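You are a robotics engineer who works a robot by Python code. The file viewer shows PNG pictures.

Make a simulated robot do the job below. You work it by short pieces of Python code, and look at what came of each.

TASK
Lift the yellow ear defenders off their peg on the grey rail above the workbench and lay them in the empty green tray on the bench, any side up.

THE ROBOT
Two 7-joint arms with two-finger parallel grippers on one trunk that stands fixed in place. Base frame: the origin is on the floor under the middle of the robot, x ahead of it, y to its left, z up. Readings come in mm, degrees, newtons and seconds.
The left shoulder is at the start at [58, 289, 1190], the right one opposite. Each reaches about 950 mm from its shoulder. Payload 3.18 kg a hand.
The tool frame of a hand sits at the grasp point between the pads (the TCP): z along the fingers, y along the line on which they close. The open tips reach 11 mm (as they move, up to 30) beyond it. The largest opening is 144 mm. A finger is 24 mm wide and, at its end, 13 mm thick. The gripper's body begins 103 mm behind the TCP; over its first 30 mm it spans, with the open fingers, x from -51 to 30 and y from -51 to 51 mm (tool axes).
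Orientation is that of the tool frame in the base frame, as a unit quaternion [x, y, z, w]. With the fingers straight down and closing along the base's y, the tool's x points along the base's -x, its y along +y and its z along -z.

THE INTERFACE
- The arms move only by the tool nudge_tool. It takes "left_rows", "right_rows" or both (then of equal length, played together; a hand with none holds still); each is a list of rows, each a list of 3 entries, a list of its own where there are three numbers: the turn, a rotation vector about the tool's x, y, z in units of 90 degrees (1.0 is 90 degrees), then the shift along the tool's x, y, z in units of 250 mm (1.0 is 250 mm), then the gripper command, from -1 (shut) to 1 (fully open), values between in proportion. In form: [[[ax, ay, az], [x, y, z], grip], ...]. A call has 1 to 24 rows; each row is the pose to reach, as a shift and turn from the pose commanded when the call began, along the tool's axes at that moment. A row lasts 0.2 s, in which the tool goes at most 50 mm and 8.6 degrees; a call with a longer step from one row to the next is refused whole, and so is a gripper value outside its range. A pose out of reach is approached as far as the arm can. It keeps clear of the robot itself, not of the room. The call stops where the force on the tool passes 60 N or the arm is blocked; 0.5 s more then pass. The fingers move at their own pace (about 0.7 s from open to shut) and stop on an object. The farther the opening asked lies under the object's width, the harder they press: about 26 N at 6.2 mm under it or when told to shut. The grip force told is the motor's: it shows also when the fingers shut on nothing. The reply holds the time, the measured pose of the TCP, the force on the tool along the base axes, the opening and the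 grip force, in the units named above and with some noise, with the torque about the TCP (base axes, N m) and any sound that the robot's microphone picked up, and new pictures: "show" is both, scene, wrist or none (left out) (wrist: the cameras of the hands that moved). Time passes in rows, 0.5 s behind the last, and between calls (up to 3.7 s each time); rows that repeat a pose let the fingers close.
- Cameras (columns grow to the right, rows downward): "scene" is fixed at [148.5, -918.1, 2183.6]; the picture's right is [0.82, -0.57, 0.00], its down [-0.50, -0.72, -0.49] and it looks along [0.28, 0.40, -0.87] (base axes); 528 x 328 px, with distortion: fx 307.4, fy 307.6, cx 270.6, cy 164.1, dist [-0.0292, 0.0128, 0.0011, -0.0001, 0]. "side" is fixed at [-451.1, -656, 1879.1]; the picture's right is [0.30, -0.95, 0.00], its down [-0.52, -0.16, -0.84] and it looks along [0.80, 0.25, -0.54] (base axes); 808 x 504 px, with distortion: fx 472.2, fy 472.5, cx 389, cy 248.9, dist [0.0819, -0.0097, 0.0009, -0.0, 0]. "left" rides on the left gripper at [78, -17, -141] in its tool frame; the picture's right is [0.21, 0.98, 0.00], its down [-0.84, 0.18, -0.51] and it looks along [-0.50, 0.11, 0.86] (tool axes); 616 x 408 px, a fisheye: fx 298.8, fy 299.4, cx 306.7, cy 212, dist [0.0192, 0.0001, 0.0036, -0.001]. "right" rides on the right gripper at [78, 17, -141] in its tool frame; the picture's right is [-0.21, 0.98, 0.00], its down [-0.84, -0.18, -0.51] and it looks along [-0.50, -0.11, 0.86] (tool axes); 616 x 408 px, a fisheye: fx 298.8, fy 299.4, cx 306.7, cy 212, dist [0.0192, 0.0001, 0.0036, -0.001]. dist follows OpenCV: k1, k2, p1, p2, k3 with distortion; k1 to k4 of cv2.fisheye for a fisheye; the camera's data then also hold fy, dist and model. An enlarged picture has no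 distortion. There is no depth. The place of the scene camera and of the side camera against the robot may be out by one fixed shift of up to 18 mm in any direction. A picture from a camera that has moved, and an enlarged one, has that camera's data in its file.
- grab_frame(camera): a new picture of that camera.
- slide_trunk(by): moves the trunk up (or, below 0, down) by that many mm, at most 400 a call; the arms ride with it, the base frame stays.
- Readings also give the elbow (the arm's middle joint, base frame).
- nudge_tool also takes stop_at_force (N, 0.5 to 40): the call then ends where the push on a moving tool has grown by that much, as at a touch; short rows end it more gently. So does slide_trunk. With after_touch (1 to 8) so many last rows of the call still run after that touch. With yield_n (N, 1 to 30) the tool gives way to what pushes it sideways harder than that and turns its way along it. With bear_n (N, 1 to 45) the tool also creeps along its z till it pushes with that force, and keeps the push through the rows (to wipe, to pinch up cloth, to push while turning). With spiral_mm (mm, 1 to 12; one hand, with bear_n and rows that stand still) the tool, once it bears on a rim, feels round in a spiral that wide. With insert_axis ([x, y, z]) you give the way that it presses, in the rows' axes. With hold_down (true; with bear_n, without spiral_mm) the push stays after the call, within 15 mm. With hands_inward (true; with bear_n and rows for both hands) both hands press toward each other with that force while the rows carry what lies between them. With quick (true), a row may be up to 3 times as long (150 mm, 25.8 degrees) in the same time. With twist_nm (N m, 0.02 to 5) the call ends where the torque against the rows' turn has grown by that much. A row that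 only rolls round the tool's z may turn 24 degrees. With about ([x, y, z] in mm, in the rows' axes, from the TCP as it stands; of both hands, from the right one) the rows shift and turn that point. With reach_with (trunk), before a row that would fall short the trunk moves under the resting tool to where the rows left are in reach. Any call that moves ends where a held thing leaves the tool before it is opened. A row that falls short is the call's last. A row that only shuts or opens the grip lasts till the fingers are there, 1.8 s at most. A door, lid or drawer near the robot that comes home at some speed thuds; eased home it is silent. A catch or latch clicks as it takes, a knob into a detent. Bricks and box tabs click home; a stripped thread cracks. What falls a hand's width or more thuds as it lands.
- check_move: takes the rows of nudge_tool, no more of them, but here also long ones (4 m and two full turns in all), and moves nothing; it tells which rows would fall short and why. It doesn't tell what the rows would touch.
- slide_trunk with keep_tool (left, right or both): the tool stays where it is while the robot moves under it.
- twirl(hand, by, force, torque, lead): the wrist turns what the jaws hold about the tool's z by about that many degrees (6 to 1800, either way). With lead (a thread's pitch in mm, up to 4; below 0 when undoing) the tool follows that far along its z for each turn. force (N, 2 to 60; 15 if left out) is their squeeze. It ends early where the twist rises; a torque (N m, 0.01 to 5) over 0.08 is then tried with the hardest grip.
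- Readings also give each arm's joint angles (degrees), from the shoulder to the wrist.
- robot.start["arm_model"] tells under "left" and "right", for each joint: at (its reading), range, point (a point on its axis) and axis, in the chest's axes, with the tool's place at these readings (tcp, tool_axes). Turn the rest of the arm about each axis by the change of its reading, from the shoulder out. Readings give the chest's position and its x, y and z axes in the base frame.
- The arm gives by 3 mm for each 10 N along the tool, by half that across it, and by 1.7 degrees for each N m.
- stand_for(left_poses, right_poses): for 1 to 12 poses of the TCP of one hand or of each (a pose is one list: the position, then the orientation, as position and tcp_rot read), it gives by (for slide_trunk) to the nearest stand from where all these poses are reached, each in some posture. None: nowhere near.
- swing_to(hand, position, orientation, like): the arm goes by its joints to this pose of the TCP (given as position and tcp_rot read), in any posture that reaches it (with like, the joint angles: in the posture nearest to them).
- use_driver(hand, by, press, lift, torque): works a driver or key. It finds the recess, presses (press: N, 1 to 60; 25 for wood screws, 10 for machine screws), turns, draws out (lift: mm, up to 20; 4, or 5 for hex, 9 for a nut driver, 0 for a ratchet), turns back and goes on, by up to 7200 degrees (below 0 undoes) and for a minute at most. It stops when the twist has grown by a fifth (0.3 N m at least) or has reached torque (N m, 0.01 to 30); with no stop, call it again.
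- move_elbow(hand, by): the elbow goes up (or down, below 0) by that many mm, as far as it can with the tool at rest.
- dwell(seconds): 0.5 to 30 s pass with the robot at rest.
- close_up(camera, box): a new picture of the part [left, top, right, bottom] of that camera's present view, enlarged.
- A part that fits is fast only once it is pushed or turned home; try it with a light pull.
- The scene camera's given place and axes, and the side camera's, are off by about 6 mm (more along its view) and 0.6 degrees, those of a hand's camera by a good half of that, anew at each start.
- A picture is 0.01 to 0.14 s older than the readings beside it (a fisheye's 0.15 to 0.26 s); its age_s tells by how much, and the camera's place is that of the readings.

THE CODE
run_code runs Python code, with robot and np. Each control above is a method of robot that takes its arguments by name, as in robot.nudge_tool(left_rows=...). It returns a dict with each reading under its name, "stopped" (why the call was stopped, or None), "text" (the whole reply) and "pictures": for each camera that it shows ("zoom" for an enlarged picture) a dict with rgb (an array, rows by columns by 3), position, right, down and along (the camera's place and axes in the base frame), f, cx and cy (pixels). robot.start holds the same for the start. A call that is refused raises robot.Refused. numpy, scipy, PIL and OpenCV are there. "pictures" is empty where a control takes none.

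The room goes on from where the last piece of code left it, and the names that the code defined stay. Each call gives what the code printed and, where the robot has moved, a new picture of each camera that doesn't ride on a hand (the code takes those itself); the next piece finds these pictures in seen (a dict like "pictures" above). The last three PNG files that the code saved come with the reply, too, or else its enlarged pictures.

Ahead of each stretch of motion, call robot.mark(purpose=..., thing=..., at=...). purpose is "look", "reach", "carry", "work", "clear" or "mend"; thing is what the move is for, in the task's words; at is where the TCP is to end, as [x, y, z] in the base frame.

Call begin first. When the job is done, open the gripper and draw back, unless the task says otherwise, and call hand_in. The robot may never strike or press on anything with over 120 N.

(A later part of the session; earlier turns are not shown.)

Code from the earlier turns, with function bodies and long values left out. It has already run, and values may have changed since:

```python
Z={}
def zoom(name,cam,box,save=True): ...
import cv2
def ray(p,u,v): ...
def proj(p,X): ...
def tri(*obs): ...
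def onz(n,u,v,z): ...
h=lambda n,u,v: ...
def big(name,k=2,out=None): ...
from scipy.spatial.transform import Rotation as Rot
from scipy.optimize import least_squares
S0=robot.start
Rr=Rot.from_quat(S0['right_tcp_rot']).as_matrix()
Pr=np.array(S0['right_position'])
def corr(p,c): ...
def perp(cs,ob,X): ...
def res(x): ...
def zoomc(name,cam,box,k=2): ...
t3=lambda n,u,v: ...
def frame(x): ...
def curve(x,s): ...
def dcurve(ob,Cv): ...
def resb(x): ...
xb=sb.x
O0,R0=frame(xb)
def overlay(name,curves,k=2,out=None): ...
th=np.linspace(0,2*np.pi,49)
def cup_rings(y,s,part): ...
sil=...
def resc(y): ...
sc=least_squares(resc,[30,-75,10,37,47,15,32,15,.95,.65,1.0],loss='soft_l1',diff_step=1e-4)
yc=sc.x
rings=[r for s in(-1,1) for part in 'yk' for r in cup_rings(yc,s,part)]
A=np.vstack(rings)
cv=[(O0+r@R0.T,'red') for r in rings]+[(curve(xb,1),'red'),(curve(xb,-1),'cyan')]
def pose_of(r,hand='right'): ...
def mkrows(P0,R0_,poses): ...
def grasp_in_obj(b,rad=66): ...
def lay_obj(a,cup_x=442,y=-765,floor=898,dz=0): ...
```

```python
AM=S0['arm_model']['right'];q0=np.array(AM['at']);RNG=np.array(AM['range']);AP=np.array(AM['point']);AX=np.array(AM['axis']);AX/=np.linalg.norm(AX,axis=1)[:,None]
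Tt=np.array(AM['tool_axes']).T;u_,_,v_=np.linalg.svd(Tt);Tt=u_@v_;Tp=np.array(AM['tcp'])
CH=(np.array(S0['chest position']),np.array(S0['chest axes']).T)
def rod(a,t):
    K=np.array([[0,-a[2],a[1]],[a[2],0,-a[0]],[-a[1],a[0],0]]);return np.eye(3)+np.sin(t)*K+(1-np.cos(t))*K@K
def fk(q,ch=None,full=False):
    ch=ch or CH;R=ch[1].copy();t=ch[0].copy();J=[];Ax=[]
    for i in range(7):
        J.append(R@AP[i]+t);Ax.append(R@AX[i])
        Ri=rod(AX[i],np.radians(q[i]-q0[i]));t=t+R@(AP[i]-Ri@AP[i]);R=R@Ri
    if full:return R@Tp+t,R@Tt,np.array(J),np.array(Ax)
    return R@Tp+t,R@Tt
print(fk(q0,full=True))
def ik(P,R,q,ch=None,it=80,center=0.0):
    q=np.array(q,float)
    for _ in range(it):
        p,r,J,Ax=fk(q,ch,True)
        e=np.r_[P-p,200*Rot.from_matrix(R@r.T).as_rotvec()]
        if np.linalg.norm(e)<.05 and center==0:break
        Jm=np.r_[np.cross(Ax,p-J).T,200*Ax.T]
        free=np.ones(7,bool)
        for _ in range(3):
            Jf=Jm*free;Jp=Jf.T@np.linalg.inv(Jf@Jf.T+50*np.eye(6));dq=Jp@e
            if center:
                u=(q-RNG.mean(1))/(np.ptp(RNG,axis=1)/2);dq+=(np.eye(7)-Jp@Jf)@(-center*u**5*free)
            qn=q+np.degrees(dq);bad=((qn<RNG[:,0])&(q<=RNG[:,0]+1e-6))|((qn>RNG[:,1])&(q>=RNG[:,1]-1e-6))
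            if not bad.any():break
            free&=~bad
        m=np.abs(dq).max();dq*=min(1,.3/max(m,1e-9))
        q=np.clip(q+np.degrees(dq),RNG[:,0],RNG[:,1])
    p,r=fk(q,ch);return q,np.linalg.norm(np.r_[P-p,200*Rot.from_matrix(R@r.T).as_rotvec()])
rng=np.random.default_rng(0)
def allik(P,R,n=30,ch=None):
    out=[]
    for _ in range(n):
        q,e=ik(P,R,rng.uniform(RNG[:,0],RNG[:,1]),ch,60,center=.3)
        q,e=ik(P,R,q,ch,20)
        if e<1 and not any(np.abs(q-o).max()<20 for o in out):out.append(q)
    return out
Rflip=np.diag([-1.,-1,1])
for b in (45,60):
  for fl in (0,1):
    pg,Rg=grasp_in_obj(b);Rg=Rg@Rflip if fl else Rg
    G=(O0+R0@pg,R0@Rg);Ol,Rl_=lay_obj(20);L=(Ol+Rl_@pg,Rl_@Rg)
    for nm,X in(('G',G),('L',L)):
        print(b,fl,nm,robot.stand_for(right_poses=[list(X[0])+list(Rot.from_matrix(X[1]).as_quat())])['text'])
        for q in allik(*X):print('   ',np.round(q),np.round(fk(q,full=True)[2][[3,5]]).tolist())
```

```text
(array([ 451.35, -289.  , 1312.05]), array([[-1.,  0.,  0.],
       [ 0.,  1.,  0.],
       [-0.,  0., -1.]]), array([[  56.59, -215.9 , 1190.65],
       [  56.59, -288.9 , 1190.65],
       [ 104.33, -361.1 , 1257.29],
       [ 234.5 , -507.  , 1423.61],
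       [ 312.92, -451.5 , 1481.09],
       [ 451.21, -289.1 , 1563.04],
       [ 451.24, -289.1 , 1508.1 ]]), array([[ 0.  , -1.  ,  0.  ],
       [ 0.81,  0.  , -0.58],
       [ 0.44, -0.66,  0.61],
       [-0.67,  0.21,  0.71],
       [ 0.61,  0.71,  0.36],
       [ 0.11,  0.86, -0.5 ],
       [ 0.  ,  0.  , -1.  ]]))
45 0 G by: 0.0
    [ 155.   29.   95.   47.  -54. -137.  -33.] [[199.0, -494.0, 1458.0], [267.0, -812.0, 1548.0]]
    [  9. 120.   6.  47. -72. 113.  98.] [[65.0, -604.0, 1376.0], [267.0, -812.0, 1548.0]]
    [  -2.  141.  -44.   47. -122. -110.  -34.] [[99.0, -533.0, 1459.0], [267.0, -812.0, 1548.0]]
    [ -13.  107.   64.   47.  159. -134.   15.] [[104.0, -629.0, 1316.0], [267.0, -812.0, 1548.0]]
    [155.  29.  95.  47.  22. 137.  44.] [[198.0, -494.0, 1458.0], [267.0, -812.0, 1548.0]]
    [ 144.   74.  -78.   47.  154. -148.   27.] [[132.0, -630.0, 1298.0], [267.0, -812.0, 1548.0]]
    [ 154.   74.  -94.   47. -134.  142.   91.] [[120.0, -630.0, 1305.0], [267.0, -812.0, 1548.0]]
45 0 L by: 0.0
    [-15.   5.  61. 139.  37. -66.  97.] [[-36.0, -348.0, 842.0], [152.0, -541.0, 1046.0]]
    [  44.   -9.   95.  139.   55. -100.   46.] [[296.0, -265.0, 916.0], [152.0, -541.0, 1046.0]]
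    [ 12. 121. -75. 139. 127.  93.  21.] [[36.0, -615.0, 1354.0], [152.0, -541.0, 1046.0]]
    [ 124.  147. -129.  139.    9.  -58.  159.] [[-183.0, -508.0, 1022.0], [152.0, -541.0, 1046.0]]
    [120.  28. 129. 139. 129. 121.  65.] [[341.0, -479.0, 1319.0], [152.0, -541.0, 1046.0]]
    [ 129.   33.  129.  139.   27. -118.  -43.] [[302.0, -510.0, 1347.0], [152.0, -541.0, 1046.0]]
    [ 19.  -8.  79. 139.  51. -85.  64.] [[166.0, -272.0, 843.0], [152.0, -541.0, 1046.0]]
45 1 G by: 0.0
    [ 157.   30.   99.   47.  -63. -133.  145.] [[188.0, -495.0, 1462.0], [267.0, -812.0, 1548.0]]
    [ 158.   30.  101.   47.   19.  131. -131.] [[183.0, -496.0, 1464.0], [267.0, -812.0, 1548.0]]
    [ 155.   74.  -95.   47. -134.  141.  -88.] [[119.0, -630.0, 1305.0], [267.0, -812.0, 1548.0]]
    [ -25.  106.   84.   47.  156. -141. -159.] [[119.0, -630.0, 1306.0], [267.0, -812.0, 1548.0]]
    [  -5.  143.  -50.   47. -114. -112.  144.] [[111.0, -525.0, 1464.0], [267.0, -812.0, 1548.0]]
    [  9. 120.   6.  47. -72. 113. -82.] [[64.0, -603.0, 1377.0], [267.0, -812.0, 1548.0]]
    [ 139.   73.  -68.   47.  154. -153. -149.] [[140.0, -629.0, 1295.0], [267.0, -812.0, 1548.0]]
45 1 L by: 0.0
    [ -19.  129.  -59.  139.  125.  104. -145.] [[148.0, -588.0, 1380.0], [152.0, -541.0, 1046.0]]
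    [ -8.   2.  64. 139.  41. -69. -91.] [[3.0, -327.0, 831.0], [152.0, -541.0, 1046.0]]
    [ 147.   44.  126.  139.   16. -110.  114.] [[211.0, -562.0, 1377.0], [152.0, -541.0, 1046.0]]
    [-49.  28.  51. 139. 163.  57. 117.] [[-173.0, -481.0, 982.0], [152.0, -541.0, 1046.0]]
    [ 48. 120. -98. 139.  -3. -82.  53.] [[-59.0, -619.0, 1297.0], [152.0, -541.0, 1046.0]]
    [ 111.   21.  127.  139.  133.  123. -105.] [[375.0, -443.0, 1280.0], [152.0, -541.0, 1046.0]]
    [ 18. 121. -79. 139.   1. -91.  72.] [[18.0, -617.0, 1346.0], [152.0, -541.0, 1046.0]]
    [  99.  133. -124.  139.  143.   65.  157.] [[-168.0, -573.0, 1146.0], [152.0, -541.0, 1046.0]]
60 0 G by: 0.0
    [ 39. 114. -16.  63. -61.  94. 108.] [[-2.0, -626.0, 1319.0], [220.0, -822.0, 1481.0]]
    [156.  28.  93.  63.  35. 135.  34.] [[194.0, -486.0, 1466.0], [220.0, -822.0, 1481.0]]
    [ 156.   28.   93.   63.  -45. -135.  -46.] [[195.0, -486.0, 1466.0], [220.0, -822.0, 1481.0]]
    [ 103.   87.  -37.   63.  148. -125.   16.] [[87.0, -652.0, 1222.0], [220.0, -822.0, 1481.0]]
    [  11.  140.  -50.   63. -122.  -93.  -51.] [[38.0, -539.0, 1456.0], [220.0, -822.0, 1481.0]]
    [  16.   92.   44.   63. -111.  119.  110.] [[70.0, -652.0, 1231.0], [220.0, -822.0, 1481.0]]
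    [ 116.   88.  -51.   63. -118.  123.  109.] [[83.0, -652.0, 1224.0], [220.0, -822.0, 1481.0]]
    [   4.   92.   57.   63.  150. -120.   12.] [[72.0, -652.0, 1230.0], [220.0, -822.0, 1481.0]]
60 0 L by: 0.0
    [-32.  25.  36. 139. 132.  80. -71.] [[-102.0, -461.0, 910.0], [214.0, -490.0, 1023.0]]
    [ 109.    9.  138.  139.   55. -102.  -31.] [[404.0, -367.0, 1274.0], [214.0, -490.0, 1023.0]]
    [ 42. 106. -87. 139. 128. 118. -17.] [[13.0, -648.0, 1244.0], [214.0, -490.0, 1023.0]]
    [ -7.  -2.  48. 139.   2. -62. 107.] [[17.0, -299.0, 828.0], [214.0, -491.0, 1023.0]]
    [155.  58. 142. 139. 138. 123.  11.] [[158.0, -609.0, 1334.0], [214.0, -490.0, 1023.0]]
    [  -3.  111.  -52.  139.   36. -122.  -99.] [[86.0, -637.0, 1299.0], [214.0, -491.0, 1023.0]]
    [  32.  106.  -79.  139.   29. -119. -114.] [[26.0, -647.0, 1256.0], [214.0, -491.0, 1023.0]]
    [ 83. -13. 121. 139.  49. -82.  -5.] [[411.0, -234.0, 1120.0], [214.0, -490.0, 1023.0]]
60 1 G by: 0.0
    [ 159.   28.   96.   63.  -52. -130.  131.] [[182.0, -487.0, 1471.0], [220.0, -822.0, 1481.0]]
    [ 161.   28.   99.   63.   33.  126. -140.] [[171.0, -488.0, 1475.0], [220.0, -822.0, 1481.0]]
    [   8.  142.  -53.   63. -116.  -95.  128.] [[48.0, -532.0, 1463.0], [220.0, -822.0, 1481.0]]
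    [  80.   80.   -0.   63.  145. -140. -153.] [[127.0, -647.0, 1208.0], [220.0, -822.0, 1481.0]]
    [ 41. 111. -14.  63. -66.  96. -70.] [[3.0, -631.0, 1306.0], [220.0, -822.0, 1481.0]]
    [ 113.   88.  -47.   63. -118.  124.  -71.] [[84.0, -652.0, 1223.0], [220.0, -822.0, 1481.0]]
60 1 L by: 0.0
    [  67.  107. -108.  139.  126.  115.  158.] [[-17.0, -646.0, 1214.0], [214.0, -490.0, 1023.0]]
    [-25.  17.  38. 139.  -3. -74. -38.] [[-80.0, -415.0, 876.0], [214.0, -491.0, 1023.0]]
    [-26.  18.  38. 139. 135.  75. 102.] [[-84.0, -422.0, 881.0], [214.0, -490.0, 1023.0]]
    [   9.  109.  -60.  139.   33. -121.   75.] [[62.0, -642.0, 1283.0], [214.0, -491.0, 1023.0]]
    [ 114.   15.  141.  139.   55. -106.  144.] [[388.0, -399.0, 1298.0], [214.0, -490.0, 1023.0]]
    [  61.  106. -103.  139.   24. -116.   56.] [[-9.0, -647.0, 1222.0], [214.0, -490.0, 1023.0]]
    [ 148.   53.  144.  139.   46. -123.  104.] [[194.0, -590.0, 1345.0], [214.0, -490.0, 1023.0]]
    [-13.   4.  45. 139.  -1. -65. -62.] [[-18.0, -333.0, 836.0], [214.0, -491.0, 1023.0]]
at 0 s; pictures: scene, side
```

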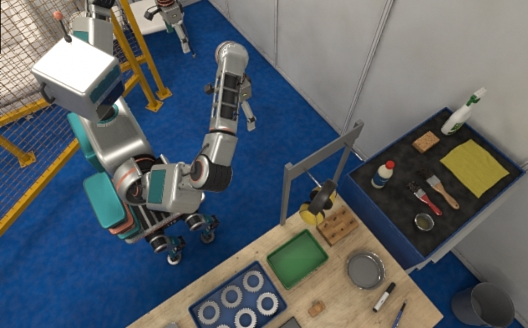

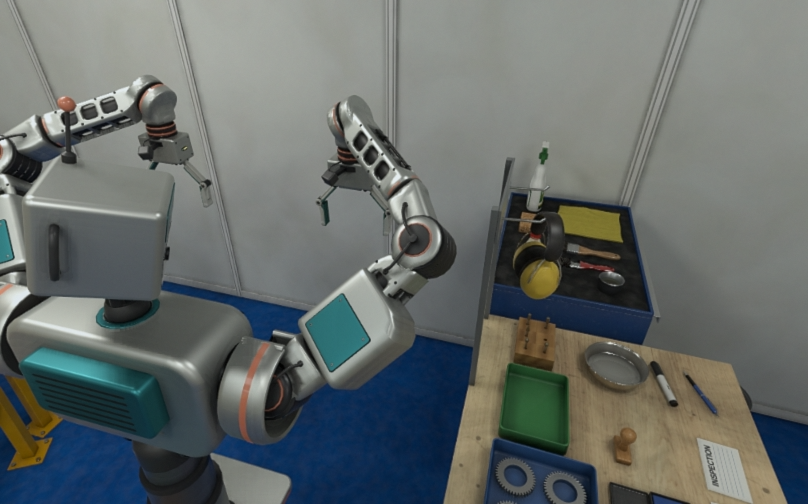

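```python
import time
def lay_obj(a,cup_x=439.5,y=-765,floor=898,dz=0,sg=1):
    a=np.radians(a);U=np.array([-np.cos(a),0,np.sin(a)]);C=np.array([0,-1.*sg,0]);T=np.cross(U,C)
    hz=np.hypot(50.3*np.sin(a),41.3*np.cos(a))
    return np.array([cup_x,y,floor+hz+dz])+84*U,np.c_[C,T,U]
def slerp(Ra,Rb,t): return Ra@Rot.from_rotvec(Rot.from_matrix(Ra.T@Rb).as_rotvec()*t).as_matrix()
t0=time.time()
for sg in (1,-1):
  for b in (15,30,45,60):
    for fl in (0,1):
        pg,Rg=grasp_in_obj(b);Rg=Rg@Rflip if fl else Rg
        G=(O0+R0@pg,R0@Rg);Ol,Rl_=lay_obj(20,sg=sg);L=(Ol+Rl_@pg,Rl_@Rg)
        pre=G[0]-G[1][:,2]*55
        ps=[(np.array([370,-480,1370.]),slerp(Rr,G[1],.6),0),(np.array([350,-680,1410.]),slerp(Rr,G[1],.95),0),(pre,G[1],0),(G[0],G[1],0),(G[0]+[0,0,18],G[1],0),(G[0]+[-15,-40,15],G[1],0),((G[0]+L[0])/2+[-30,-30,50],slerp(G[1],L[1],.5),0),(L[0]+[0,0,100],L[1],0),(L[0],L[1],0)]
        try: print(sg,b,fl,robot.check_move(right_rows=mkrows(Pr,Rr,ps))['text'][:190])
        except robot.Refused as e: print(sg,b,fl,'ref',e)
print(time.time()-t0)
```

```text
1 15 0 right hand would fall short: row 1, 2, 3, 4, 5, 6, 7, 8, 9 (row 1: joint 1, 6 at its end (1 is at the shoulder); short by 35.0 mm and 2.0 degrees; another posture of the arm reaches the last
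1 15 1 right hand would fall short: row 1, 2, 3, 4, 5, 6, 7, 8, 9 (row 1: joint 6, 7 at its end (1 is at the shoulder); short by 179.0 mm and 81.0 degrees; another posture of the arm reaches the la
1 30 0 right hand would fall short: row 1, 2, 3, 4, 5, 6, 7, 8, 9 (row 1: joint 1, 6 at its end (1 is at the shoulder); short by 6.0 mm and 0.0 degrees; another posture of the arm reaches the last 
1 30 1 right hand would fall short: row 1, 2, 3, 4, 5, 6, 7, 8, 9 (row 1: joint 6, 7 at its end (1 is at the shoulder); short by 179.0 mm and 81.0 degrees; another posture of the arm reaches the la
1 45 0 right hand would fall short: row 2, 8, 9 (row 2: joint 1, 6 at its end (1 is at the shoulder); short by 124.0 mm and 10.0 degrees; another posture of the arm reaches the last pose; with reac
1 45 1 right hand would fall short: row 1, 2, 3, 4, 5, 6, 7, 8, 9 (row 1: joint 6, 7 at its end (1 is at the shoulder); short by 179.0 mm and 83.0 degrees; another posture of the arm reaches the la
1 60 0 right hand would fall short: row 7, 8, 9 (row 7: joint 1, 7 at its end (1 is at the shoulder); short by 20.0 mm and 7.0 degrees; another posture of the arm reaches the last pose; with reach_
1 60 1 right hand would fall short: row 1, 2, 3, 4, 5, 6, 7, 8, 9 (row 1: joint 6, 7 at its end (1 is at the shoulder); short by 179.0 mm and 84.0 degrees; another posture of the arm reaches the la
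-1 15 0 right hand would fall short: row 1, 2, 3, 4, 5, 6, 7, 8 (row 1: joint 1, 6 at its end (1 is at the shoulder); short by 35.0 mm and 2.0 degrees; another posture of the arm reaches the last po
-1 15 1 right hand would fall short: row 1, 2, 3, 4, 5, 6, 7, 8, 9 (row 1: joint 6, 7 at its end (1 is at the shoulder); short by 179.0 mm and 81.0 degrees; another posture of the arm reaches the la
-1 30 0 right hand would fall short: row 1, 2, 3, 4, 5, 6, 7 (row 1: joint 1, 6 at its end (1 is at the shoulder); short by 6.0 mm and 0.0 degrees; another posture of the arm reaches the last pose; 
-1 30 1 right hand would fall short: row 1, 2, 3, 4, 5, 6, 7, 8, 9 (row 1: joint 6, 7 at its end (1 is at the shoulder); short by 179.0 mm and 81.0 degrees; another posture of the arm reaches the la
-1 45 0 right hand would fall short: row 2, 8, 9 (row 2: joint 1, 6 at its end (1 is at the shoulder); short by 124.0 mm and 10.0 degrees; no clear posture reaches the last pose from here; it does w
-1 45 1 right hand would fall short: row 1, 2, 3, 4, 5, 6, 7, 8, 9 (row 1: joint 6, 7 at its end (1 is at the shoulder); short by 179.0 mm and 83.0 degrees; no clear posture reaches the last pose fr
-1 60 0 right hand would fall short: row 8, 9 (row 8: joint 6 at its end (1 is at the shoulder); short by 113.0 mm and 41.0 degrees; no clear posture reaches the last pose from here; with reach_with
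-1 60 1 right hand would fall short: row 1, 2, 3, 4, 5, 6, 7, 8, 9 (row 1: joint 6, 7 at its end (1 is at the shoulder); short by 179.0 mm and 84.0 degrees; no clear posture reaches the last pose fr
8.34768009185791
at 0 s; pictures: scene, side
```

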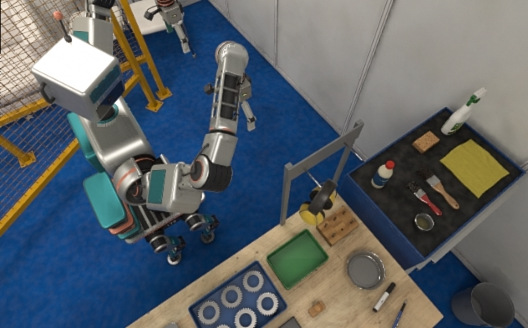

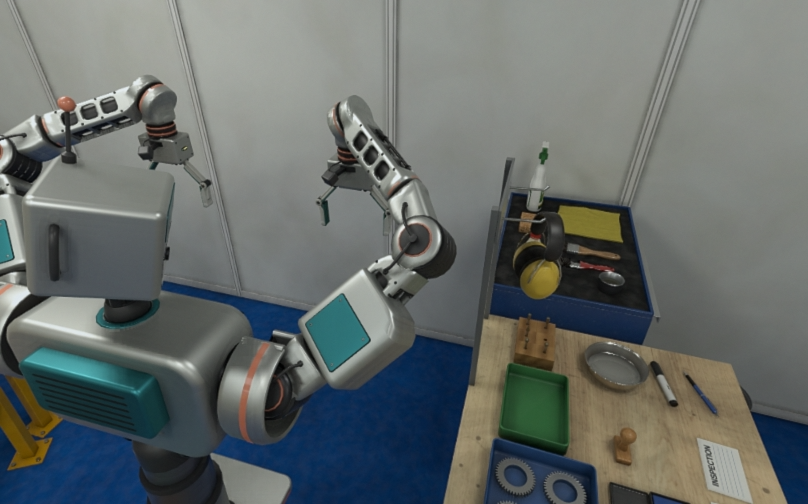

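```python
from scipy.optimize import minimize
def chz(dz): return (CH[0]+[0,0,dz],CH[1])
def best_margin(P,R,qs,ch=None):
    q,e=ik(P,R,qs,ch,100)
    def con(x):
        p,r=fk(x[:7],ch);return np.r_[(P-p)/5,Rot.from_matrix(R@r.T).as_rotvec(degrees=True)]
    s=minimize(lambda x:-x[7]+2e-4*np.sum((x[:7]-qs)**2),np.r_[q,0],constraints=[{'type':'eq','fun':con},{'type':'ineq','fun':lambda x:np.r_[x[:7]-RNG[:,0]-x[7],RNG[:,1]-x[:7]-x[7]]}],method='SLSQP',options={'maxiter':60})
    return s.x[:7],s.x[7],np.abs(con(s.x)).max()
for b in (20,30,37,45):
    pg,Rg=grasp_in_obj(b);G=(O0+R0@pg,R0@Rg)
    for dz in (0,50,95):
        pre=G[0]-G[1][:,2]*40
        q,m,e=best_margin(pre,G[1],np.array([140,80,-80,50,-130,140,95.]),chz(dz));print(b,dz,'pre',np.round(q),round(m),round(e,2))
        Ol,Rl_=lay_obj(20,sg=-1);L=(Ol+Rl_@pg,Rl_@Rg)
        q,m,e=best_margin(*L,np.array([60,80,-60,60,-100,140,0.]),chz(dz));print('      L-',np.round(q),round(m),round(e,2),np.round(fk(q,chz(dz),True)[2][[3,5]]).tolist())
for b in (15,30):
    pg,Rg=grasp_in_obj(b)
    for sg in (1,-1):
        Ol,Rl_=lay_obj(20,sg=sg);L=(Ol+Rl_@pg,Rl_@Rg);print(b,sg)
        for q in allik(*L,n=40):
            if q[5]>0:print('   ',np.round(q),np.round(fk(q,full=True)[2][[3,5]]).tolist())
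```

```text
20 0 pre [ 151.   49.  -92.   12. -177.  170.   47.] -78954872822241152 10.28
      L- [ 27. 114. -95.  74.  19.  91. -65.] 33 0.0 [[4.0, -635.0, 1297.0], [81.0, -873.0, 1071.0]]
20 50 pre [ 152.   48. -128.    9. -130.  153.   62.] -39527838552225 8.52
      L- [ 21. 107. -95.  70.  24.  94. -72.] 40 0.0 [[28.0, -646.0, 1314.0], [81.0, -873.0, 1071.0]]
20 95 pre [ 155.   55. -135.   25. -127.  152.   66.] 12 0.0
      L- [ 18. 101. -96.  65.  26.  96. -75.] 46 0.0 [[42.0, -652.0, 1323.0], [81.0, -873.0, 1071.0]]
30 0 pre [ 163.   47. -171.   12.  -81.  144.   69.] -4910776492618 6.41
      L- [ 34. 105. -96.  55.   1. 108. -62.] 42 0.0 [[21.0, -649.0, 1242.0], [103.0, -924.0, 1063.0]]
30 50 pre [ 159.   58. -123.   25. -134.  153.   68.] 11 0.0
      L- [ 30.  98. -99.  50.   6. 111. -68.] 48 0.0 [[43.0, -654.0, 1257.0], [103.0, -924.0, 1063.0]]
30 95 pre [ 157.   71. -110.   44. -142.  151.   79.] 13 0.0
      L- [  26.   91. -101.   43.    9.  115.  -73.] 41 0.0 [[61.0, -653.0, 1261.0], [103.0, -924.0, 1063.0]]
37 0 pre [ 161.   51. -150.   10. -105.  152.   62.] 10722 0.61
      L- [  53.   95. -108.   37.  -16.  125.  -64.] 35 0.0 [[47.0, -654.0, 1186.0], [123.0, -956.0, 1056.0]]
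37 50 pre [ 159.   70. -103.   41. -144.  153.   78.] 11 0.0
      L- [ 12.  87. -78.  27. -11. 132. -72.] 25 0.0 [[72.0, -650.0, 1190.0], [123.0, -956.0, 1056.0]]
37 95 pre [ 154.   79.  -98.   53. -141.  148.   86.] 16 0.0
      L- [ 15.  76. -76.  10. -21. 141. -75.] -6915732395204079 1.69 [[89.0, -634.0, 1171.0], [120.0, -953.0, 1065.0]]
45 0 pre [ 159.   69.  -94.   37. -147.  153.   78.] 11 0.0
      L- [ 14.  79. -22.  10. -84. 157. -77.] -4923913624341 2.36 [[101.0, -644.0, 1119.0], [142.0, -973.0, 1052.0]]
45 50 pre [ 153.   79.  -89.   52. -141.  147.   88.] 17 0.0
      L- [   6.   74.   13.   10. -104.  148.  -67.] -2632329575087324 7.38 [[94.0, -641.0, 1149.0], [128.0, -965.0, 1064.0]]
45 95 pre [ 146.   87.  -86.   61. -134.  140.   94.] 24 0.0
      L- [  4.  74.  -6.  11. -79. 143. -65.] -26994908972134968 7.69 [[91.0, -637.0, 1182.0], [128.0, -959.0, 1086.0]]
15 1
    [ 102.  145. -110.  119.  -75.   16. -135.] [[-218.0, -522.0, 1130.0], [73.0, -683.0, 1074.0]]
    [ -42.   24.   74.  119. -111.   57. -138.] [[-157.0, -467.0, 954.0], [73.0, -683.0, 1074.0]]
    [  58.  134. -105.  119.   78.   31.   83.] [[-137.0, -573.0, 1314.0], [73.0, -683.0, 1074.0]]
    [  78.  138. -109.  119.   62.   13.  100.] [[-189.0, -554.0, 1243.0], [73.0, -683.0, 1074.0]]
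    [  2. 129. -87. 119.  82.  78.  73.] [[59.0, -590.0, 1398.0], [73.0, -683.0, 1074.0]]
15 -1
    [  90.  125. -109.   82.  -24.   66.  -24.] [[-131.0, -603.0, 1187.0], [73.0, -847.0, 1074.0]]
    [-33.  43.  77.  82. -98.  99.  -2.] [[-79.0, -559.0, 985.0], [73.0, -847.0, 1074.0]]
    [ 30. 118. -97.  82.  25.  82. -65.] [[-13.0, -626.0, 1314.0], [73.0, -847.0, 1074.0]]
    [  7. 117. -89.  82.  35.  94. -77.] [[46.0, -627.0, 1328.0], [73.0, -847.0, 1074.0]]
    [144.  60. 104.  82.  44. 124. -97.] [[158.0, -620.0, 1308.0], [73.0, -847.0, 1074.0]]
30 1
    [ -35.   17.   68.  132. -145.   55. -116.] [[-140.0, -425.0, 914.0], [103.0, -606.0, 1063.0]]
    [ 13. 129. -86. 132. 108.  74.  48.] [[20.0, -593.0, 1390.0], [103.0, -607.0, 1063.0]]
    [137.  41. 114. 131. 100. 115.  60.] [[246.0, -549.0, 1363.0], [103.0, -607.0, 1063.0]]
30 -1
    [145.  72. 113.  55.  23. 133. -88.] [[118.0, -644.0, 1251.0], [103.0, -924.0, 1063.0]]
    [  63.  106. -108.   55.  -12.  102.  -52.] [[-13.0, -647.0, 1218.0], [103.0, -923.0, 1063.0]]
    [-35.  59.  67.  55. -91. 117. -25.] [[-32.0, -614.0, 1051.0], [103.0, -923.0, 1063.0]]
    [ 109.  113. -118.   55.  -46.  101.  -34.] [[-52.0, -634.0, 1143.0], [103.0, -923.0, 1063.0]]
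    [ 13. 105. -86.  55.   9. 113. -69.] [[47.0, -649.0, 1251.0], [103.0, -923.0, 1063.0]]
at 0 s; pictures: none, as the robot has not moved
```

```python
def plan_all(b,dz,back=45):
    pg,Rg=grasp_in_obj(b)
    G=(O0+R0@pg,R0@Rg);Ol,Rl_=lay_obj(17,sg=-1);L=(Ol+Rl_@pg,Rl_@Rg)
    pre=G[0]-G[1][:,2]*back
    ps=[(np.array([390,-450,1405.]),slerp(Rr,G[1],.6),0),(np.array([360,-610,1415.]),slerp(Rr,G[1],1.15),0),(np.array([385,-725,1420.]),slerp(Rr,G[1],1.15),0),(pre,G[1],0),(G[0],G[1],0),(G[0]+[0,0,16],G[1],0),(G[0]+[-10,-35,14],G[1],0),(G[0]+[-35,-60,-30],slerp(G[1],L[1],.1),0),((G[0]+L[0])/2+[-30,-30,30],slerp(G[1],L[1],.5),0),(L[0]+[0,0,80],L[1],0),(L[0],L[1],0),(L[0]-L[1][:,2]*35,L[1],0),(L[0]-L[1][:,2]*50+[0,0,120],L[1],0)]
    return [(p-[0,0,dz],R,g) for p,R,g in ps]
for b in (30,33,36,39):
    for dz in (50,70,90):
        print(b,dz,robot.check_move(right_rows=mkrows(Pr,Rr,plan_all(b,dz)))['text'][:150])
```

```text
30 50 right hand would fall short: row 2, 3, 7 (row 2: joint 1, 6 at its end (1 is at the shoulder); short by 42.0 mm and 5.0 degrees; another posture of th
30 70 right hand would fall short: row 2, 3 (row 2: joint 1, 6 at its end (1 is at the shoulder); short by 11.0 mm and 1.0 degrees; another posture of the a
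30 90 every row is in reach
33 50 every row is in reach
33 70 every row is in reach
33 90 every row is in reach
36 50 right hand would fall short: row 12 (row 12: joint 1, 3 at its end (1 is at the shoulder); short by 12.0 mm and 0.0 degrees; another posture of the ar
36 70 right hand would fall short: row 12 (row 12: joint 1, 3 at its end (1 is at the shoulder); short by 24.0 mm and 0.0 degrees; another posture of the ar
36 90 right hand would fall short: row 11, 12, 13 (row 11: joint 1, 3 at its end (1 is at the shoulder); short by 11.0 mm and 0.0 degrees; another posture o
39 50 right hand would fall short: row 11, 12, 13 (row 11: joint 1, 3 at its end (1 is at the shoulder); short by 20.0 mm and 0.0 degrees; no clear posture 
39 70 right hand would fall short: row 11, 12, 13 (row 11: joint 1, 3 at its end (1 is at the shoulder); short by 39.0 mm and 0.0 degrees; no clear posture 
39 90 right hand would fall short: row 11, 12, 13 (row 11: joint 1, 3 at its end (1 is at the shoulder); short by 60.0 mm and 0.0 degrees; no clear posture
at 0 s; pictures: scene, side
```

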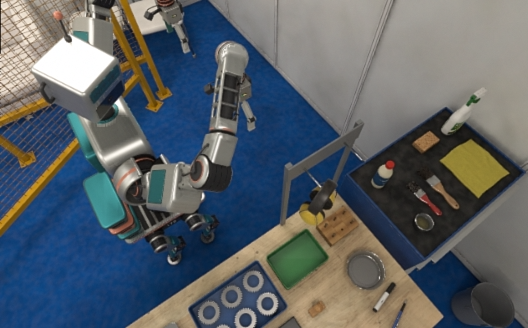

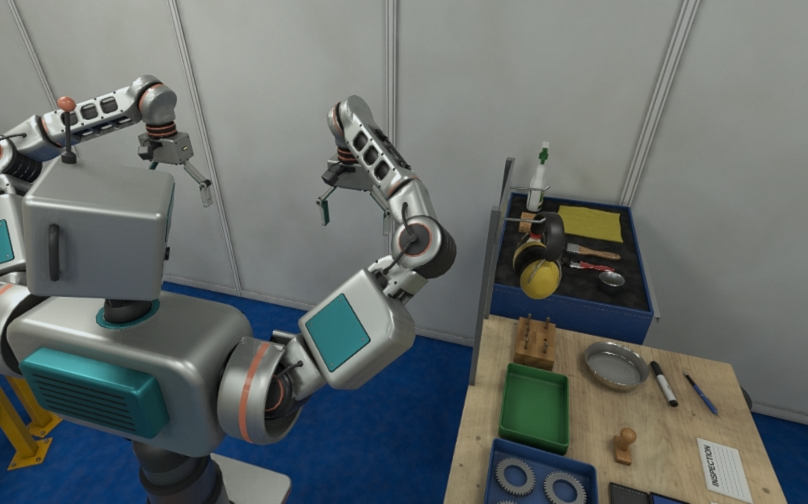

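```python
B=33
pg,Rg=grasp_in_obj(B);G=(O0+R0@pg,R0@Rg)
robot.mark(purpose='reach',thing='yellow ear defenders',at=[float(v) for v in G[0]])
r=robot.slide_trunk(by=70);print(r['text'])
P1,R1=pose_of(r);CH=(np.array(r['chest position']),np.array(r['chest axes']).T)
print(robot.check_move(right_rows=mkrows(P1,R1,plan_all(B,0)))['text'])
```

```text
t: 1.5
left_position: [446.2, 188.8, 1381.4]
left_tcp_rot: [-0.001, 1.0, -0.001, 0.0]
left_contact_force: [0.2, -0.7, 1.6]
left_ft_torque: [-0.02, -0.01, -0.01]
left_opening: 144.1
left_grasp_force: 0.0
left_joint angles: [143.2, 30.1, -105.1, 87.1, -94.4, 133.4, -172.1]
left_elbow: [254.6, 445.0, 1523.3]
right_position: [452.6, -288.8, 1381.1]
right_tcp_rot: [0.0, 1.0, 0.001, 0.0]
right_contact_force: [-0.7, -0.6, -0.7]
right_ft_torque: [0.02, 0.04, -0.01]
right_opening: 143.7
right_grasp_force: 0.1
right_joint angles: [140.5, 41.5, -101.8, 88.1, -112.6, 148.4, 170.1]
right_elbow: [241.5, -507.3, 1483.7]
trunk travel left (down, up): [-341.0, 29.0]
chest position: [29.7, 0.6, 1262.5]
chest axes: [[1.0, 0.0, 0.0002], [0.0, 1.0, 0.0], [-0.0002, 0.0, 1.0]]
every row is in reach
at 1 s; pictures: scene, side
```

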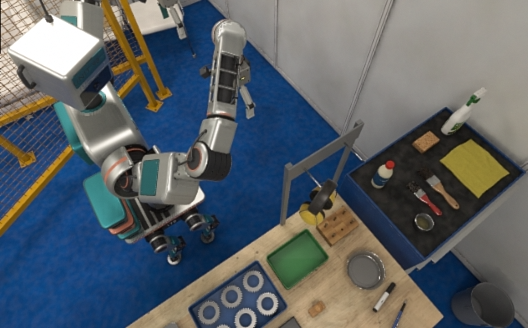

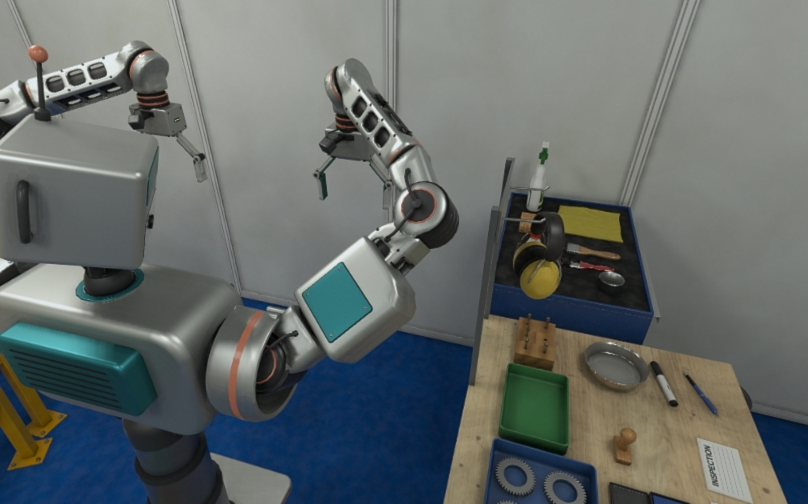

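```python
from scipy.interpolate import CubicSpline, PchipInterpolator
def g_of(op): return float(np.clip(op/72-1,-1,1))
def smooth(keys,vmax=42,wmax=7.0,ramp=3,n=None,end_ramp=None):
    # keys: (P,R,opening); returns poses per row
    P=np.array([k[0] for k in keys]);Rb=keys[0][1]
    V=np.array([Rot.from_matrix(Rb.T@k[1]).as_rotvec() for k in keys]);O=np.array([k[2] for k in keys],float)
    d=[max(np.linalg.norm(P[i+1]-P[i])/vmax,np.degrees(Rot.from_matrix(keys[i][1].T@keys[i+1][1]).magnitude())/wmax,1e-3) for i in range(len(keys)-1)]
    s=np.r_[0,np.cumsum(d)]
    cp,cv,co=CubicSpline(s,P,bc_type='natural'),PchipInterpolator(s,V),PchipInterpolator(s,O)
    ss=np.linspace(0,s[-1],400);Pd=cp(ss);Rd=Rot.from_rotvec(cv(ss))
    c=np.r_[0,np.cumsum(np.maximum(np.linalg.norm(np.diff(Pd,axis=0),axis=1)/vmax,np.degrees((Rd[:-1].inv()*Rd[1:]).magnitude())/wmax)+1e-9)]
    er=end_ramp or ramp
    for N in ([n] if n else range(2,80)):
        i=np.arange(N);w=np.minimum(1,np.minimum((i+1)/(ramp+1),(N-i)/(er+1)))
        if w.sum()>=c[-1]:break
    u=np.interp(np.cumsum(w)/w.sum()*c[-1],c,ss)
    return [(cp(t),Rb@Rot.from_rotvec(cv(t)).as_matrix(),g_of(co(t))) for t in u]
def box_pts(lo,hi,step=8):
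    ax=[np.linspace(l,h_,max(2,int((h_-l)/step)+1)) for l,h_ in zip(lo,hi)]
    return np.array(np.meshgrid(*ax)).reshape(3,-1).T
def fwd(op): return np.sqrt(max(0,88**2-(op/2+14-30)**2))-np.sqrt(88**2-56**2)
def hand_pts(op):
    f=min(19,fwd(op));pts=[box_pts((-51,-51,-175),(30,51,-103),12),box_pts((58,-3,-165),(100,37,-122),12),box_pts((-40,-40,-290),(40,40,-175),16)]
    for s in(1,-1):
        a=box_pts((-12,op/2,-49+f),(12,op/2+13,11+f),4);k=box_pts((-13,op/2+6,-57+f),(13,op/2+22,-41+f),4)
        l=np.vstack([np.array([x,(1-t)*(op/2+14)+t*35+dy,(1-t)*(-49+f)+t*-110]) for t in np.linspace(0,1,10) for x in(-12,12) for dy in(-10,8)])
        pts.append(np.vstack([a,k,l])*[1,s,1])
    return np.vstack(pts)
def dbox(X,lo,hi):
    q=np.maximum(np.array(lo)-X,X-np.array(hi));return (np.linalg.norm(np.maximum(q,0),axis=1)+np.minimum(q.max(1),0)).min()
OBS={'post':((419,-620,895),(443,-598,1418)),'rail':((419,-625,1345),(712,-600,1418)),'peg':((478,-716,1362),(486,-623,1385)),'blue':((-50,-900,895),(252,-682,944)),'block':((535,-806,895),(650,-718,975))}
phb=np.radians(np.linspace(-105,105,43))
BAND=np.vstack([np.c_[rr*np.sin(phb),np.full_like(phb,t),rr*np.cos(phb)] for rr,t in((55,17.4),(55,-17.4),(57.5,9),(57.5,-9),(58,0),(50,15),(50,-15))])
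OBJ=np.vstack([BAND,np.vstack(rings)])
from scipy.spatial import cKDTree
def report(poses,obj_fixed=True,held=None):
    kd=cKDTree(O0+OBJ@R0.T)
    for P,R,g in poses:
        X=P+hand_pts((g+1)*72)@R.T
        s=' '.join(f'{k}:{dbox(X,*v):.0f}' for k,v in OBS.items())
        if obj_fixed:s+=f' obj:{kd.query(X)[0].min():.0f}'
        if held is not None:
            Y=P+held@R.T;s+=' | '+' '.join(f'{k}:{dbox(Y,*v):.0f}' for k,v in OBS.items())+f' zmin {Y[:,2].min():.0f}'
        print(np.round(P),round((g+1)*72),s)
pre=G[0]-G[1][:,2]*42
keys=[(P1,R1,144),(np.array([385,-450,1405.]),slerp(R1,G[1],.65),100),(np.array([357,-600,1415.]),slerp(R1,G[1],1.12),76),(np.array([378,-712,1421.]),slerp(R1,G[1],1.12),72),(pre,G[1],72)]
app=smooth(keys,ramp=2,end_ramp=3);print(len(app));report(app)
print(robot.check_move(right_rows=mkrows(P1,R1,app+[(G[0],G[1],0)]))['text'])
```

```text
15
[ 447. -301. 1383.] 140 post:205 rail:207 peg:234 blue:551 block:523 obj:303
[ 436. -325. 1387.] 132 post:183 rail:185 peg:215 blue:537 block:513 obj:286
[ 419. -361. 1393.] 122 post:151 rail:153 peg:188 blue:519 block:499 obj:262
[ 404. -398. 1399.] 112 post:120 rail:122 peg:163 blue:503 block:486 obj:239
[ 390. -436. 1403.] 103 post:90 rail:92 peg:141 blue:489 block:474 obj:213
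[ 378. -474. 1407.] 95 post:61 rail:63 peg:117 blue:477 block:464 obj:186
[ 368. -513. 1410.] 87 post:40 rail:42 peg:95 blue:468 block:454 obj:159
[ 362. -553. 1412.] 81 post:16 rail:17 peg:80 blue:462 block:447 obj:131
[ 357. -593. 1415.] 76 post:20 rail:19 peg:78 blue:459 block:441 obj:99
[ 356. -633. 1417.] 74 post:44 rail:40 peg:80 blue:458 block:438 obj:69
[ 360. -673. 1419.] 73 post:48 rail:47 peg:76 blue:461 block:437 obj:46
[ 376. -710. 1421.] 72 post:48 rail:45 peg:67 blue:466 block:433 obj:38
[ 399. -730. 1421.] 72 post:55 rail:51 peg:59 blue:471 block:427 obj:31
[ 415. -741. 1421.] 72 post:65 rail:60 peg:55 blue:476 block:423 obj:29
[ 424. -747. 1421.] 72 post:70 rail:65 peg:47 blue:479 block:421 obj:31
every row is in reach
at 1 s; pictures: scene, side
```

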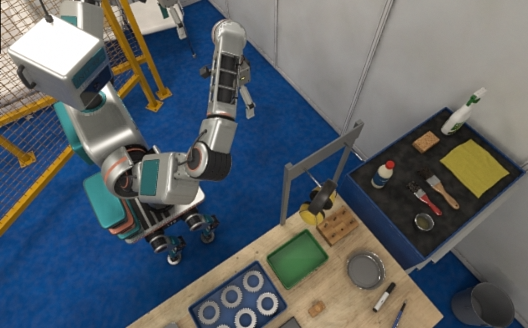

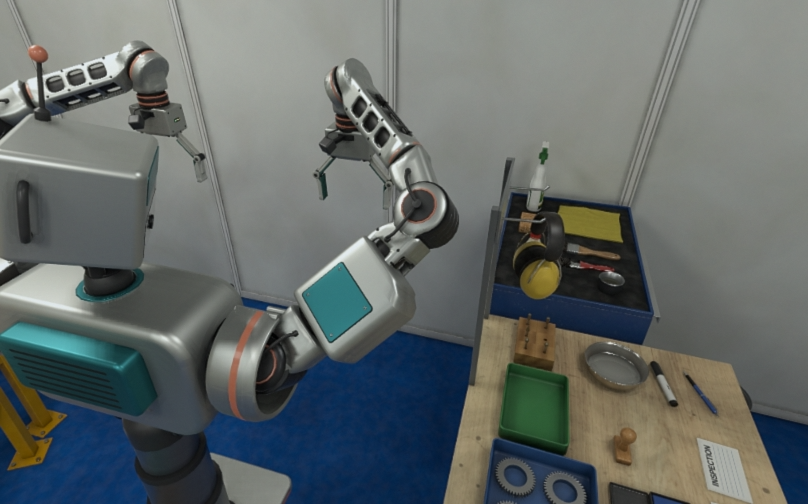

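```python
keys=[(P1,R1,144),(np.array([370,-440,1403.]),slerp(R1,G[1],.65),96),(np.array([332,-590,1413.]),slerp(R1,G[1],1.12),74),(np.array([368,-708,1420.]),slerp(R1,G[1],1.12),72),(pre,G[1],72)]
app=smooth(keys,ramp=2,end_ramp=3);print(len(app));report(app)
c=robot.check_move(right_rows=mkrows(P1,R1,app+[(G[0],G[1],0)]))['text'];print(c)
if 'every row is in reach' in c:
    r=robot.nudge_tool(right_rows=mkrows(P1,R1,app),show='wrist');print(r['text'])
    cmd=(app[-1][0],app[-1][1])
    Z['r2']=robot.grab_frame(camera='right')['pictures']['right']
    cv=[(O0+q@R0.T,'red') for q in rings[::2]]+[(curve(xb,1),'red'),(curve(xb,-1),'cyan')]
    overlay('r2',cv)
```

```text
15
[ 445. -301. 1383.] 139 post:205 rail:207 peg:234 blue:551 block:523 obj:303
[ 431. -325. 1387.] 130 post:185 rail:187 peg:217 blue:536 block:513 obj:288
[ 411. -361. 1393.] 117 post:155 rail:157 peg:192 blue:516 block:501 obj:266
[ 391. -397. 1398.] 106 post:126 rail:128 peg:171 blue:499 block:490 obj:246
[ 372. -435. 1402.] 97 post:98 rail:100 peg:153 blue:484 block:480 obj:223
[ 356. -473. 1406.] 89 post:75 rail:76 peg:133 blue:471 block:470 obj:198
[ 343. -513. 1409.] 82 post:56 rail:57 peg:117 blue:461 block:462 obj:173
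[ 335. -554. 1411.] 76 post:42 rail:43 peg:106 blue:454 block:455 obj:143
[ 332. -596. 1413.] 74 post:45 rail:44 peg:103 blue:451 block:449 obj:110
[ 336. -638. 1416.] 73 post:60 rail:57 peg:100 blue:452 block:445 obj:79
[ 348. -678. 1418.] 72 post:60 rail:59 peg:88 blue:457 block:440 obj:54
[ 372. -712. 1420.] 72 post:53 rail:50 peg:72 blue:464 block:434 obj:41
[ 397. -731. 1421.] 72 post:56 rail:52 peg:60 blue:470 block:427 obj:32
[ 415. -741. 1421.] 72 post:65 rail:60 peg:55 blue:476 block:423 obj:30
[ 424. -747. 1421.] 72 post:70 rail:65 peg:47 blue:479 block:421 obj:31
right hand would fall short: row 9, 10, 11 (row 9: joint 1, 6 at its end (1 is at the shoulder); short by 16.0 mm and 0.0 degrees; another posture of the arm reaches the last pose; with reach_with the robot looks for a place from which the rows are in reach)
at 1 s; pictures: scene, side
```

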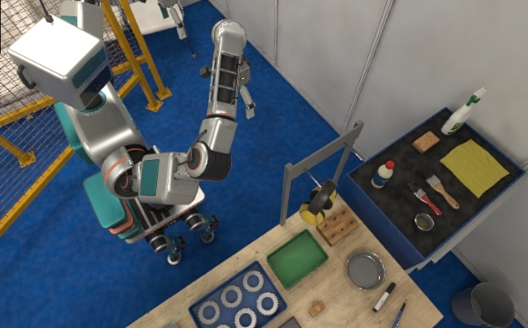

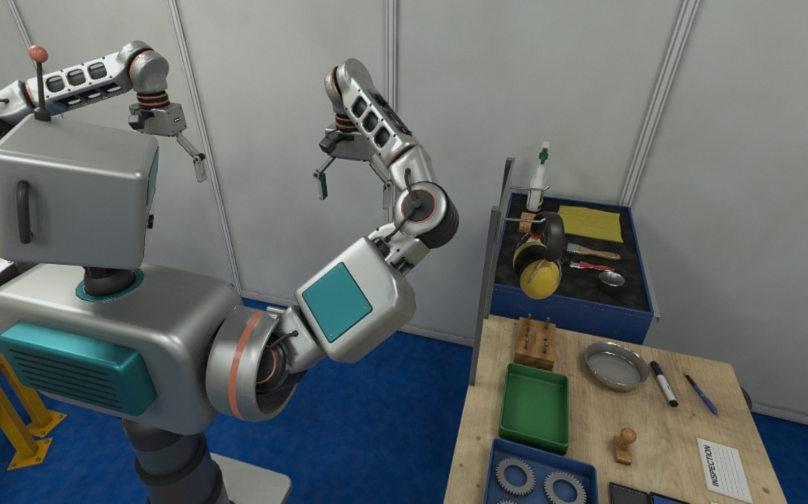

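```python
Ry=lambda d:Rot.from_euler('y',d,degrees=True).as_matrix()
Rz=lambda d:Rot.from_euler('z',d,degrees=True).as_matrix()
def appkeys(ex,zm):
    return [(P1,R1,144),(np.array([370,-440,1381+(zm-1381)*.5]),Ry(-ex*.6)@slerp(R1,G[1],.65),96),(np.array([334,-590,zm]),Ry(-ex)@G[1],74),(np.array([368,-708,(zm+1421)/2+2]),Ry(-ex*.7)@G[1],72),(pre,G[1],72)]
for ex in (5,9,13):
    for zm in (1385,1400):
        app=smooth(appkeys(ex,zm),ramp=2,end_ramp=3)
        print(ex,zm,robot.check_move(right_rows=mkrows(P1,R1,app+[(G[0],G[1],0)]))['text'][:130])
report(smooth(appkeys(9,1395),ramp=2,end_ramp=3))
```

```text
5 1385 every row is in reach
5 1400 every row is in reach
9 1385 every row is in reach
9 1400 every row is in reach
13 1385 every row is in reach
13 1400 every row is in reach
[ 447. -298. 1382.] 140 post:207 rail:209 peg:236 blue:552 block:524 obj:305
[ 436. -317. 1383.] 133 post:191 rail:193 peg:222 blue:538 block:514 obj:292
[ 418. -346. 1384.] 122 post:166 rail:168 peg:201 blue:519 block:501 obj:272
[ 400. -379. 1386.] 111 post:140 rail:142 peg:180 blue:500 block:487 obj:252
[ 382. -415. 1387.] 102 post:112 rail:114 peg:161 blue:482 block:474 obj:232
[ 365. -451. 1388.] 94 post:87 rail:89 peg:142 blue:466 block:463 obj:208
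[ 352. -489. 1390.] 86 post:69 rail:70 peg:124 blue:454 block:453 obj:184
[ 341. -527. 1391.] 80 post:46 rail:48 peg:109 blue:445 block:445 obj:160
[ 335. -566. 1393.] 75 post:41 rail:41 peg:101 blue:439 block:438 obj:128
[ 334. -606. 1396.] 74 post:47 rail:45 peg:101 blue:437 block:433 obj:96
[ 339. -646. 1400.] 73 post:65 rail:61 peg:96 blue:440 block:431 obj:67
[ 351. -683. 1405.] 72 post:57 rail:55 peg:84 blue:446 block:429 obj:46
[ 375. -715. 1411.] 72 post:52 rail:48 peg:70 blue:455 block:426 obj:36
[ 398. -732. 1416.] 72 post:57 rail:52 peg:60 blue:466 block:423 obj:30
[ 415. -742. 1419.] 72 post:66 rail:61 peg:54 blue:475 block:422 obj:29
[ 424. -747. 1421.] 72 post:70 rail:65 peg:47 blue:479 block:421 obj:31
at 1 s; pictures: scene, side
```

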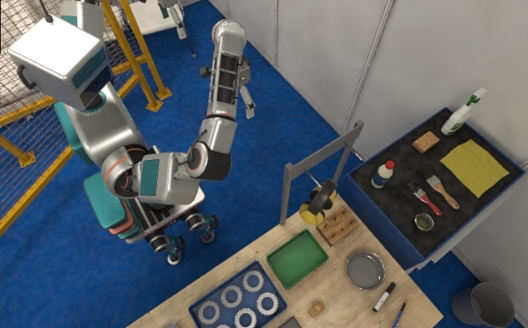

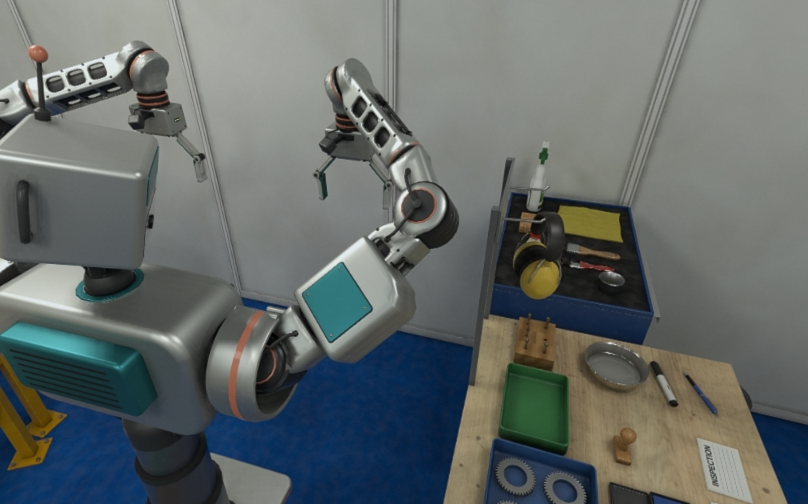

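```python
app=smooth(appkeys(9,1398),ramp=2,end_ramp=3)
robot.mark(purpose='reach',thing='yellow ear defenders',at=[float(v) for v in G[0]])
r=robot.nudge_tool(right_rows=mkrows(P1,R1,app));print(r['text'])
cmd=(app[-1][0],app[-1][1])
rr=robot.grab_frame(camera='right');Z['r2']=rr['pictures']['right'];print(rr['text'])
Pn,Rn=pose_of(r);print(Pn-cmd[0],Rot.from_matrix(cmd[1].T@Rn).as_rotvec(degrees=True))
cv=[(O0+q@R0.T,'red') for q in rings[::2]]+[(curve(xb,1),'red'),(curve(xb,-1),'cyan')]
overlay('r2',cv)
```

```text
t: 5.7
left_position: [444.8, 190.0, 1382.4]
left_tcp_rot: [-0.001, 1.0, -0.001, 0.0]
left_contact_force: [-0.1, 0.1, 0.2]
left_ft_torque: [0.0, -0.01, 0.0]
left_opening: 144.1
left_grasp_force: 0.1
left_joint angles: [142.9, 30.3, -104.9, 87.6, -94.3, 133.1, -171.6]
left_elbow: [253.7, 445.3, 1518.3]
right_position: [423.1, -746.3, 1422.1]
right_tcp_rot: [-0.145, 0.942, 0.089, 0.29]
right_contact_force: [0.5, 0.4, 0.0]
right_ft_torque: [-0.02, -0.01, 0.0]
right_opening: 72.9
right_grasp_force: 0.1
right_joint angles: [151.3, 69.1, -100.3, 40.2, -148.5, 154.8, 75.1]
right_elbow: [130.9, -620.0, 1403.7]
right joints allow a turn about the tool's z of: [100.0, -250.0]
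trunk travel left (down, up): [-341.0, 29.0]
chest position: [29.5, 0.3, 1265.6]
chest axes: [[1.0, 0.0, 0.0007], [0.0, 1.0, 0.0], [-0.0007, 0.0, 1.0]]
taken
[-1.06  0.22  1.1 ] [-0.   0.  -0.1]
at 6 s; pictures: scene, side, r2_o.png
```

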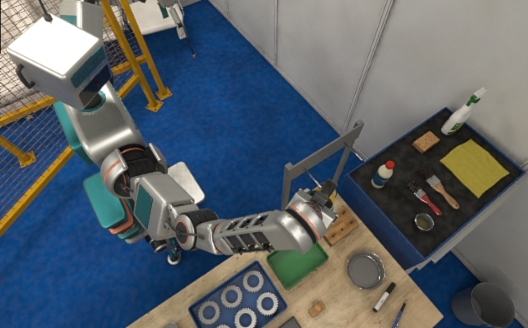

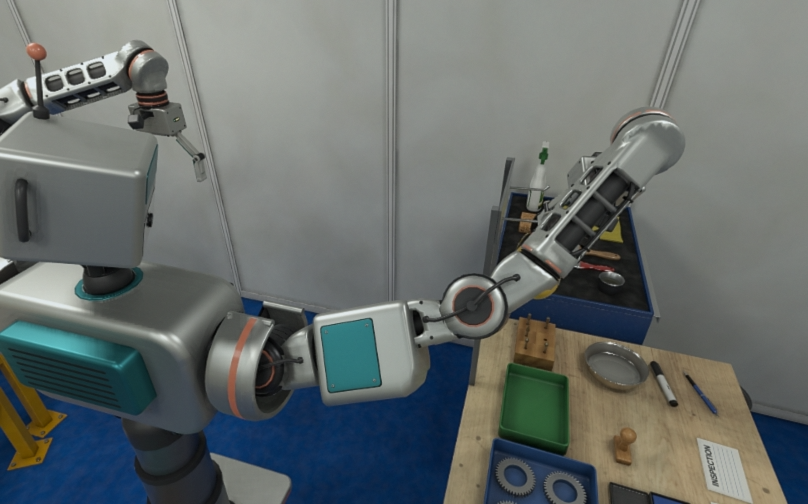

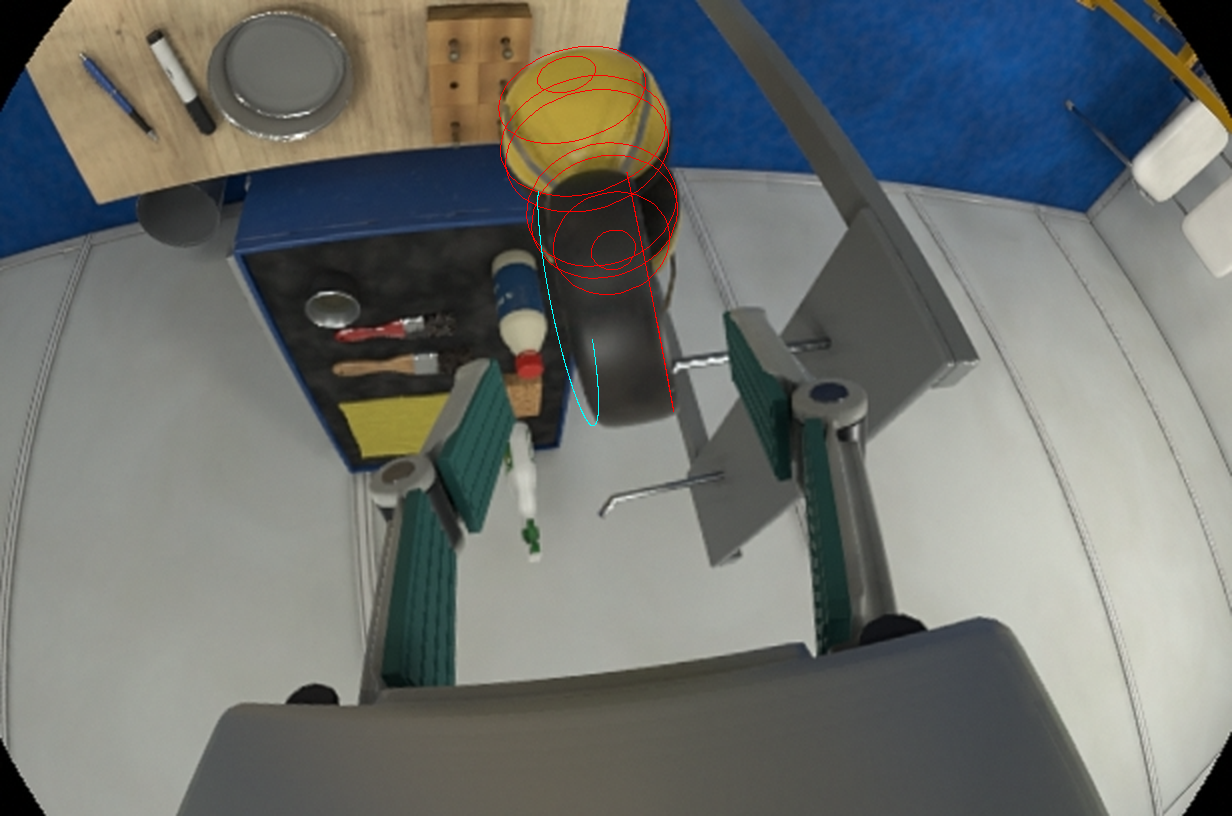

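```python
Gp=G[0]+G[1][:,1]*1.2
ps=[(cmd[0]+(Gp-cmd[0])*t,G[1],g_of(o)) for t,o in((.2,68),(.52,62),(.8,56),(.95,52),(1,48),(1,40))]+[(Gp,G[1],-1)]
r=robot.nudge_tool(right_rows=mkrows(*cmd,ps));print(r['text']);cmd=(Gp,G[1])
Z['r3']=robot.grab_frame(camera='right')['pictures']['right']
overlay('r3',cv)
```

```text
t: 8.1
left_position: [445.1, 189.8, 1382.4]
left_tcp_rot: [-0.001, 1.0, -0.001, 0.0]
left_contact_force: [-0.7, 0.1, -0.1]
left_mean force: [0.14, -0.06, 0.0]
left_ft_torque: [0.03, 0.01, 0.0]
left_opening: 144.1
left_grasp_force: 0.1
left_joint angles: [143.2, 30.1, -105.1, 87.1, -94.4, 133.4, -172.1]
left_elbow: [256.1, 442.4, 1523.7]
right_position: [445.4, -734.4, 1387.9]
right_tcp_rot: [-0.144, 0.942, 0.09, 0.291]
right_contact_force: [0.2, 1.0, 0.4]
right_mean force: [-0.16, 0.07, -0.17]
right_ft_torque: [-0.03, 0.0, 0.02]
right_opening: 33.1
right_grasp_force: 26.1
right_joint angles: [145.2, 74.0, -96.5, 49.6, -139.2, 145.3, 87.8]
right_elbow: [128.0, -630.0, 1366.8]
right joints allow a turn about the tool's z of: [90.0, -260.0]
trunk travel left (down, up): [-341.0, 29.0]
chest position: [30.1, 0.5, 1263.4]
chest axes: [[1.0, 0.0, 0.0005], [0.0, 1.0, 0.0], [-0.0005, 0.0, 1.0]]
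at 8 s; pictures: scene, side, r3_o.png
```

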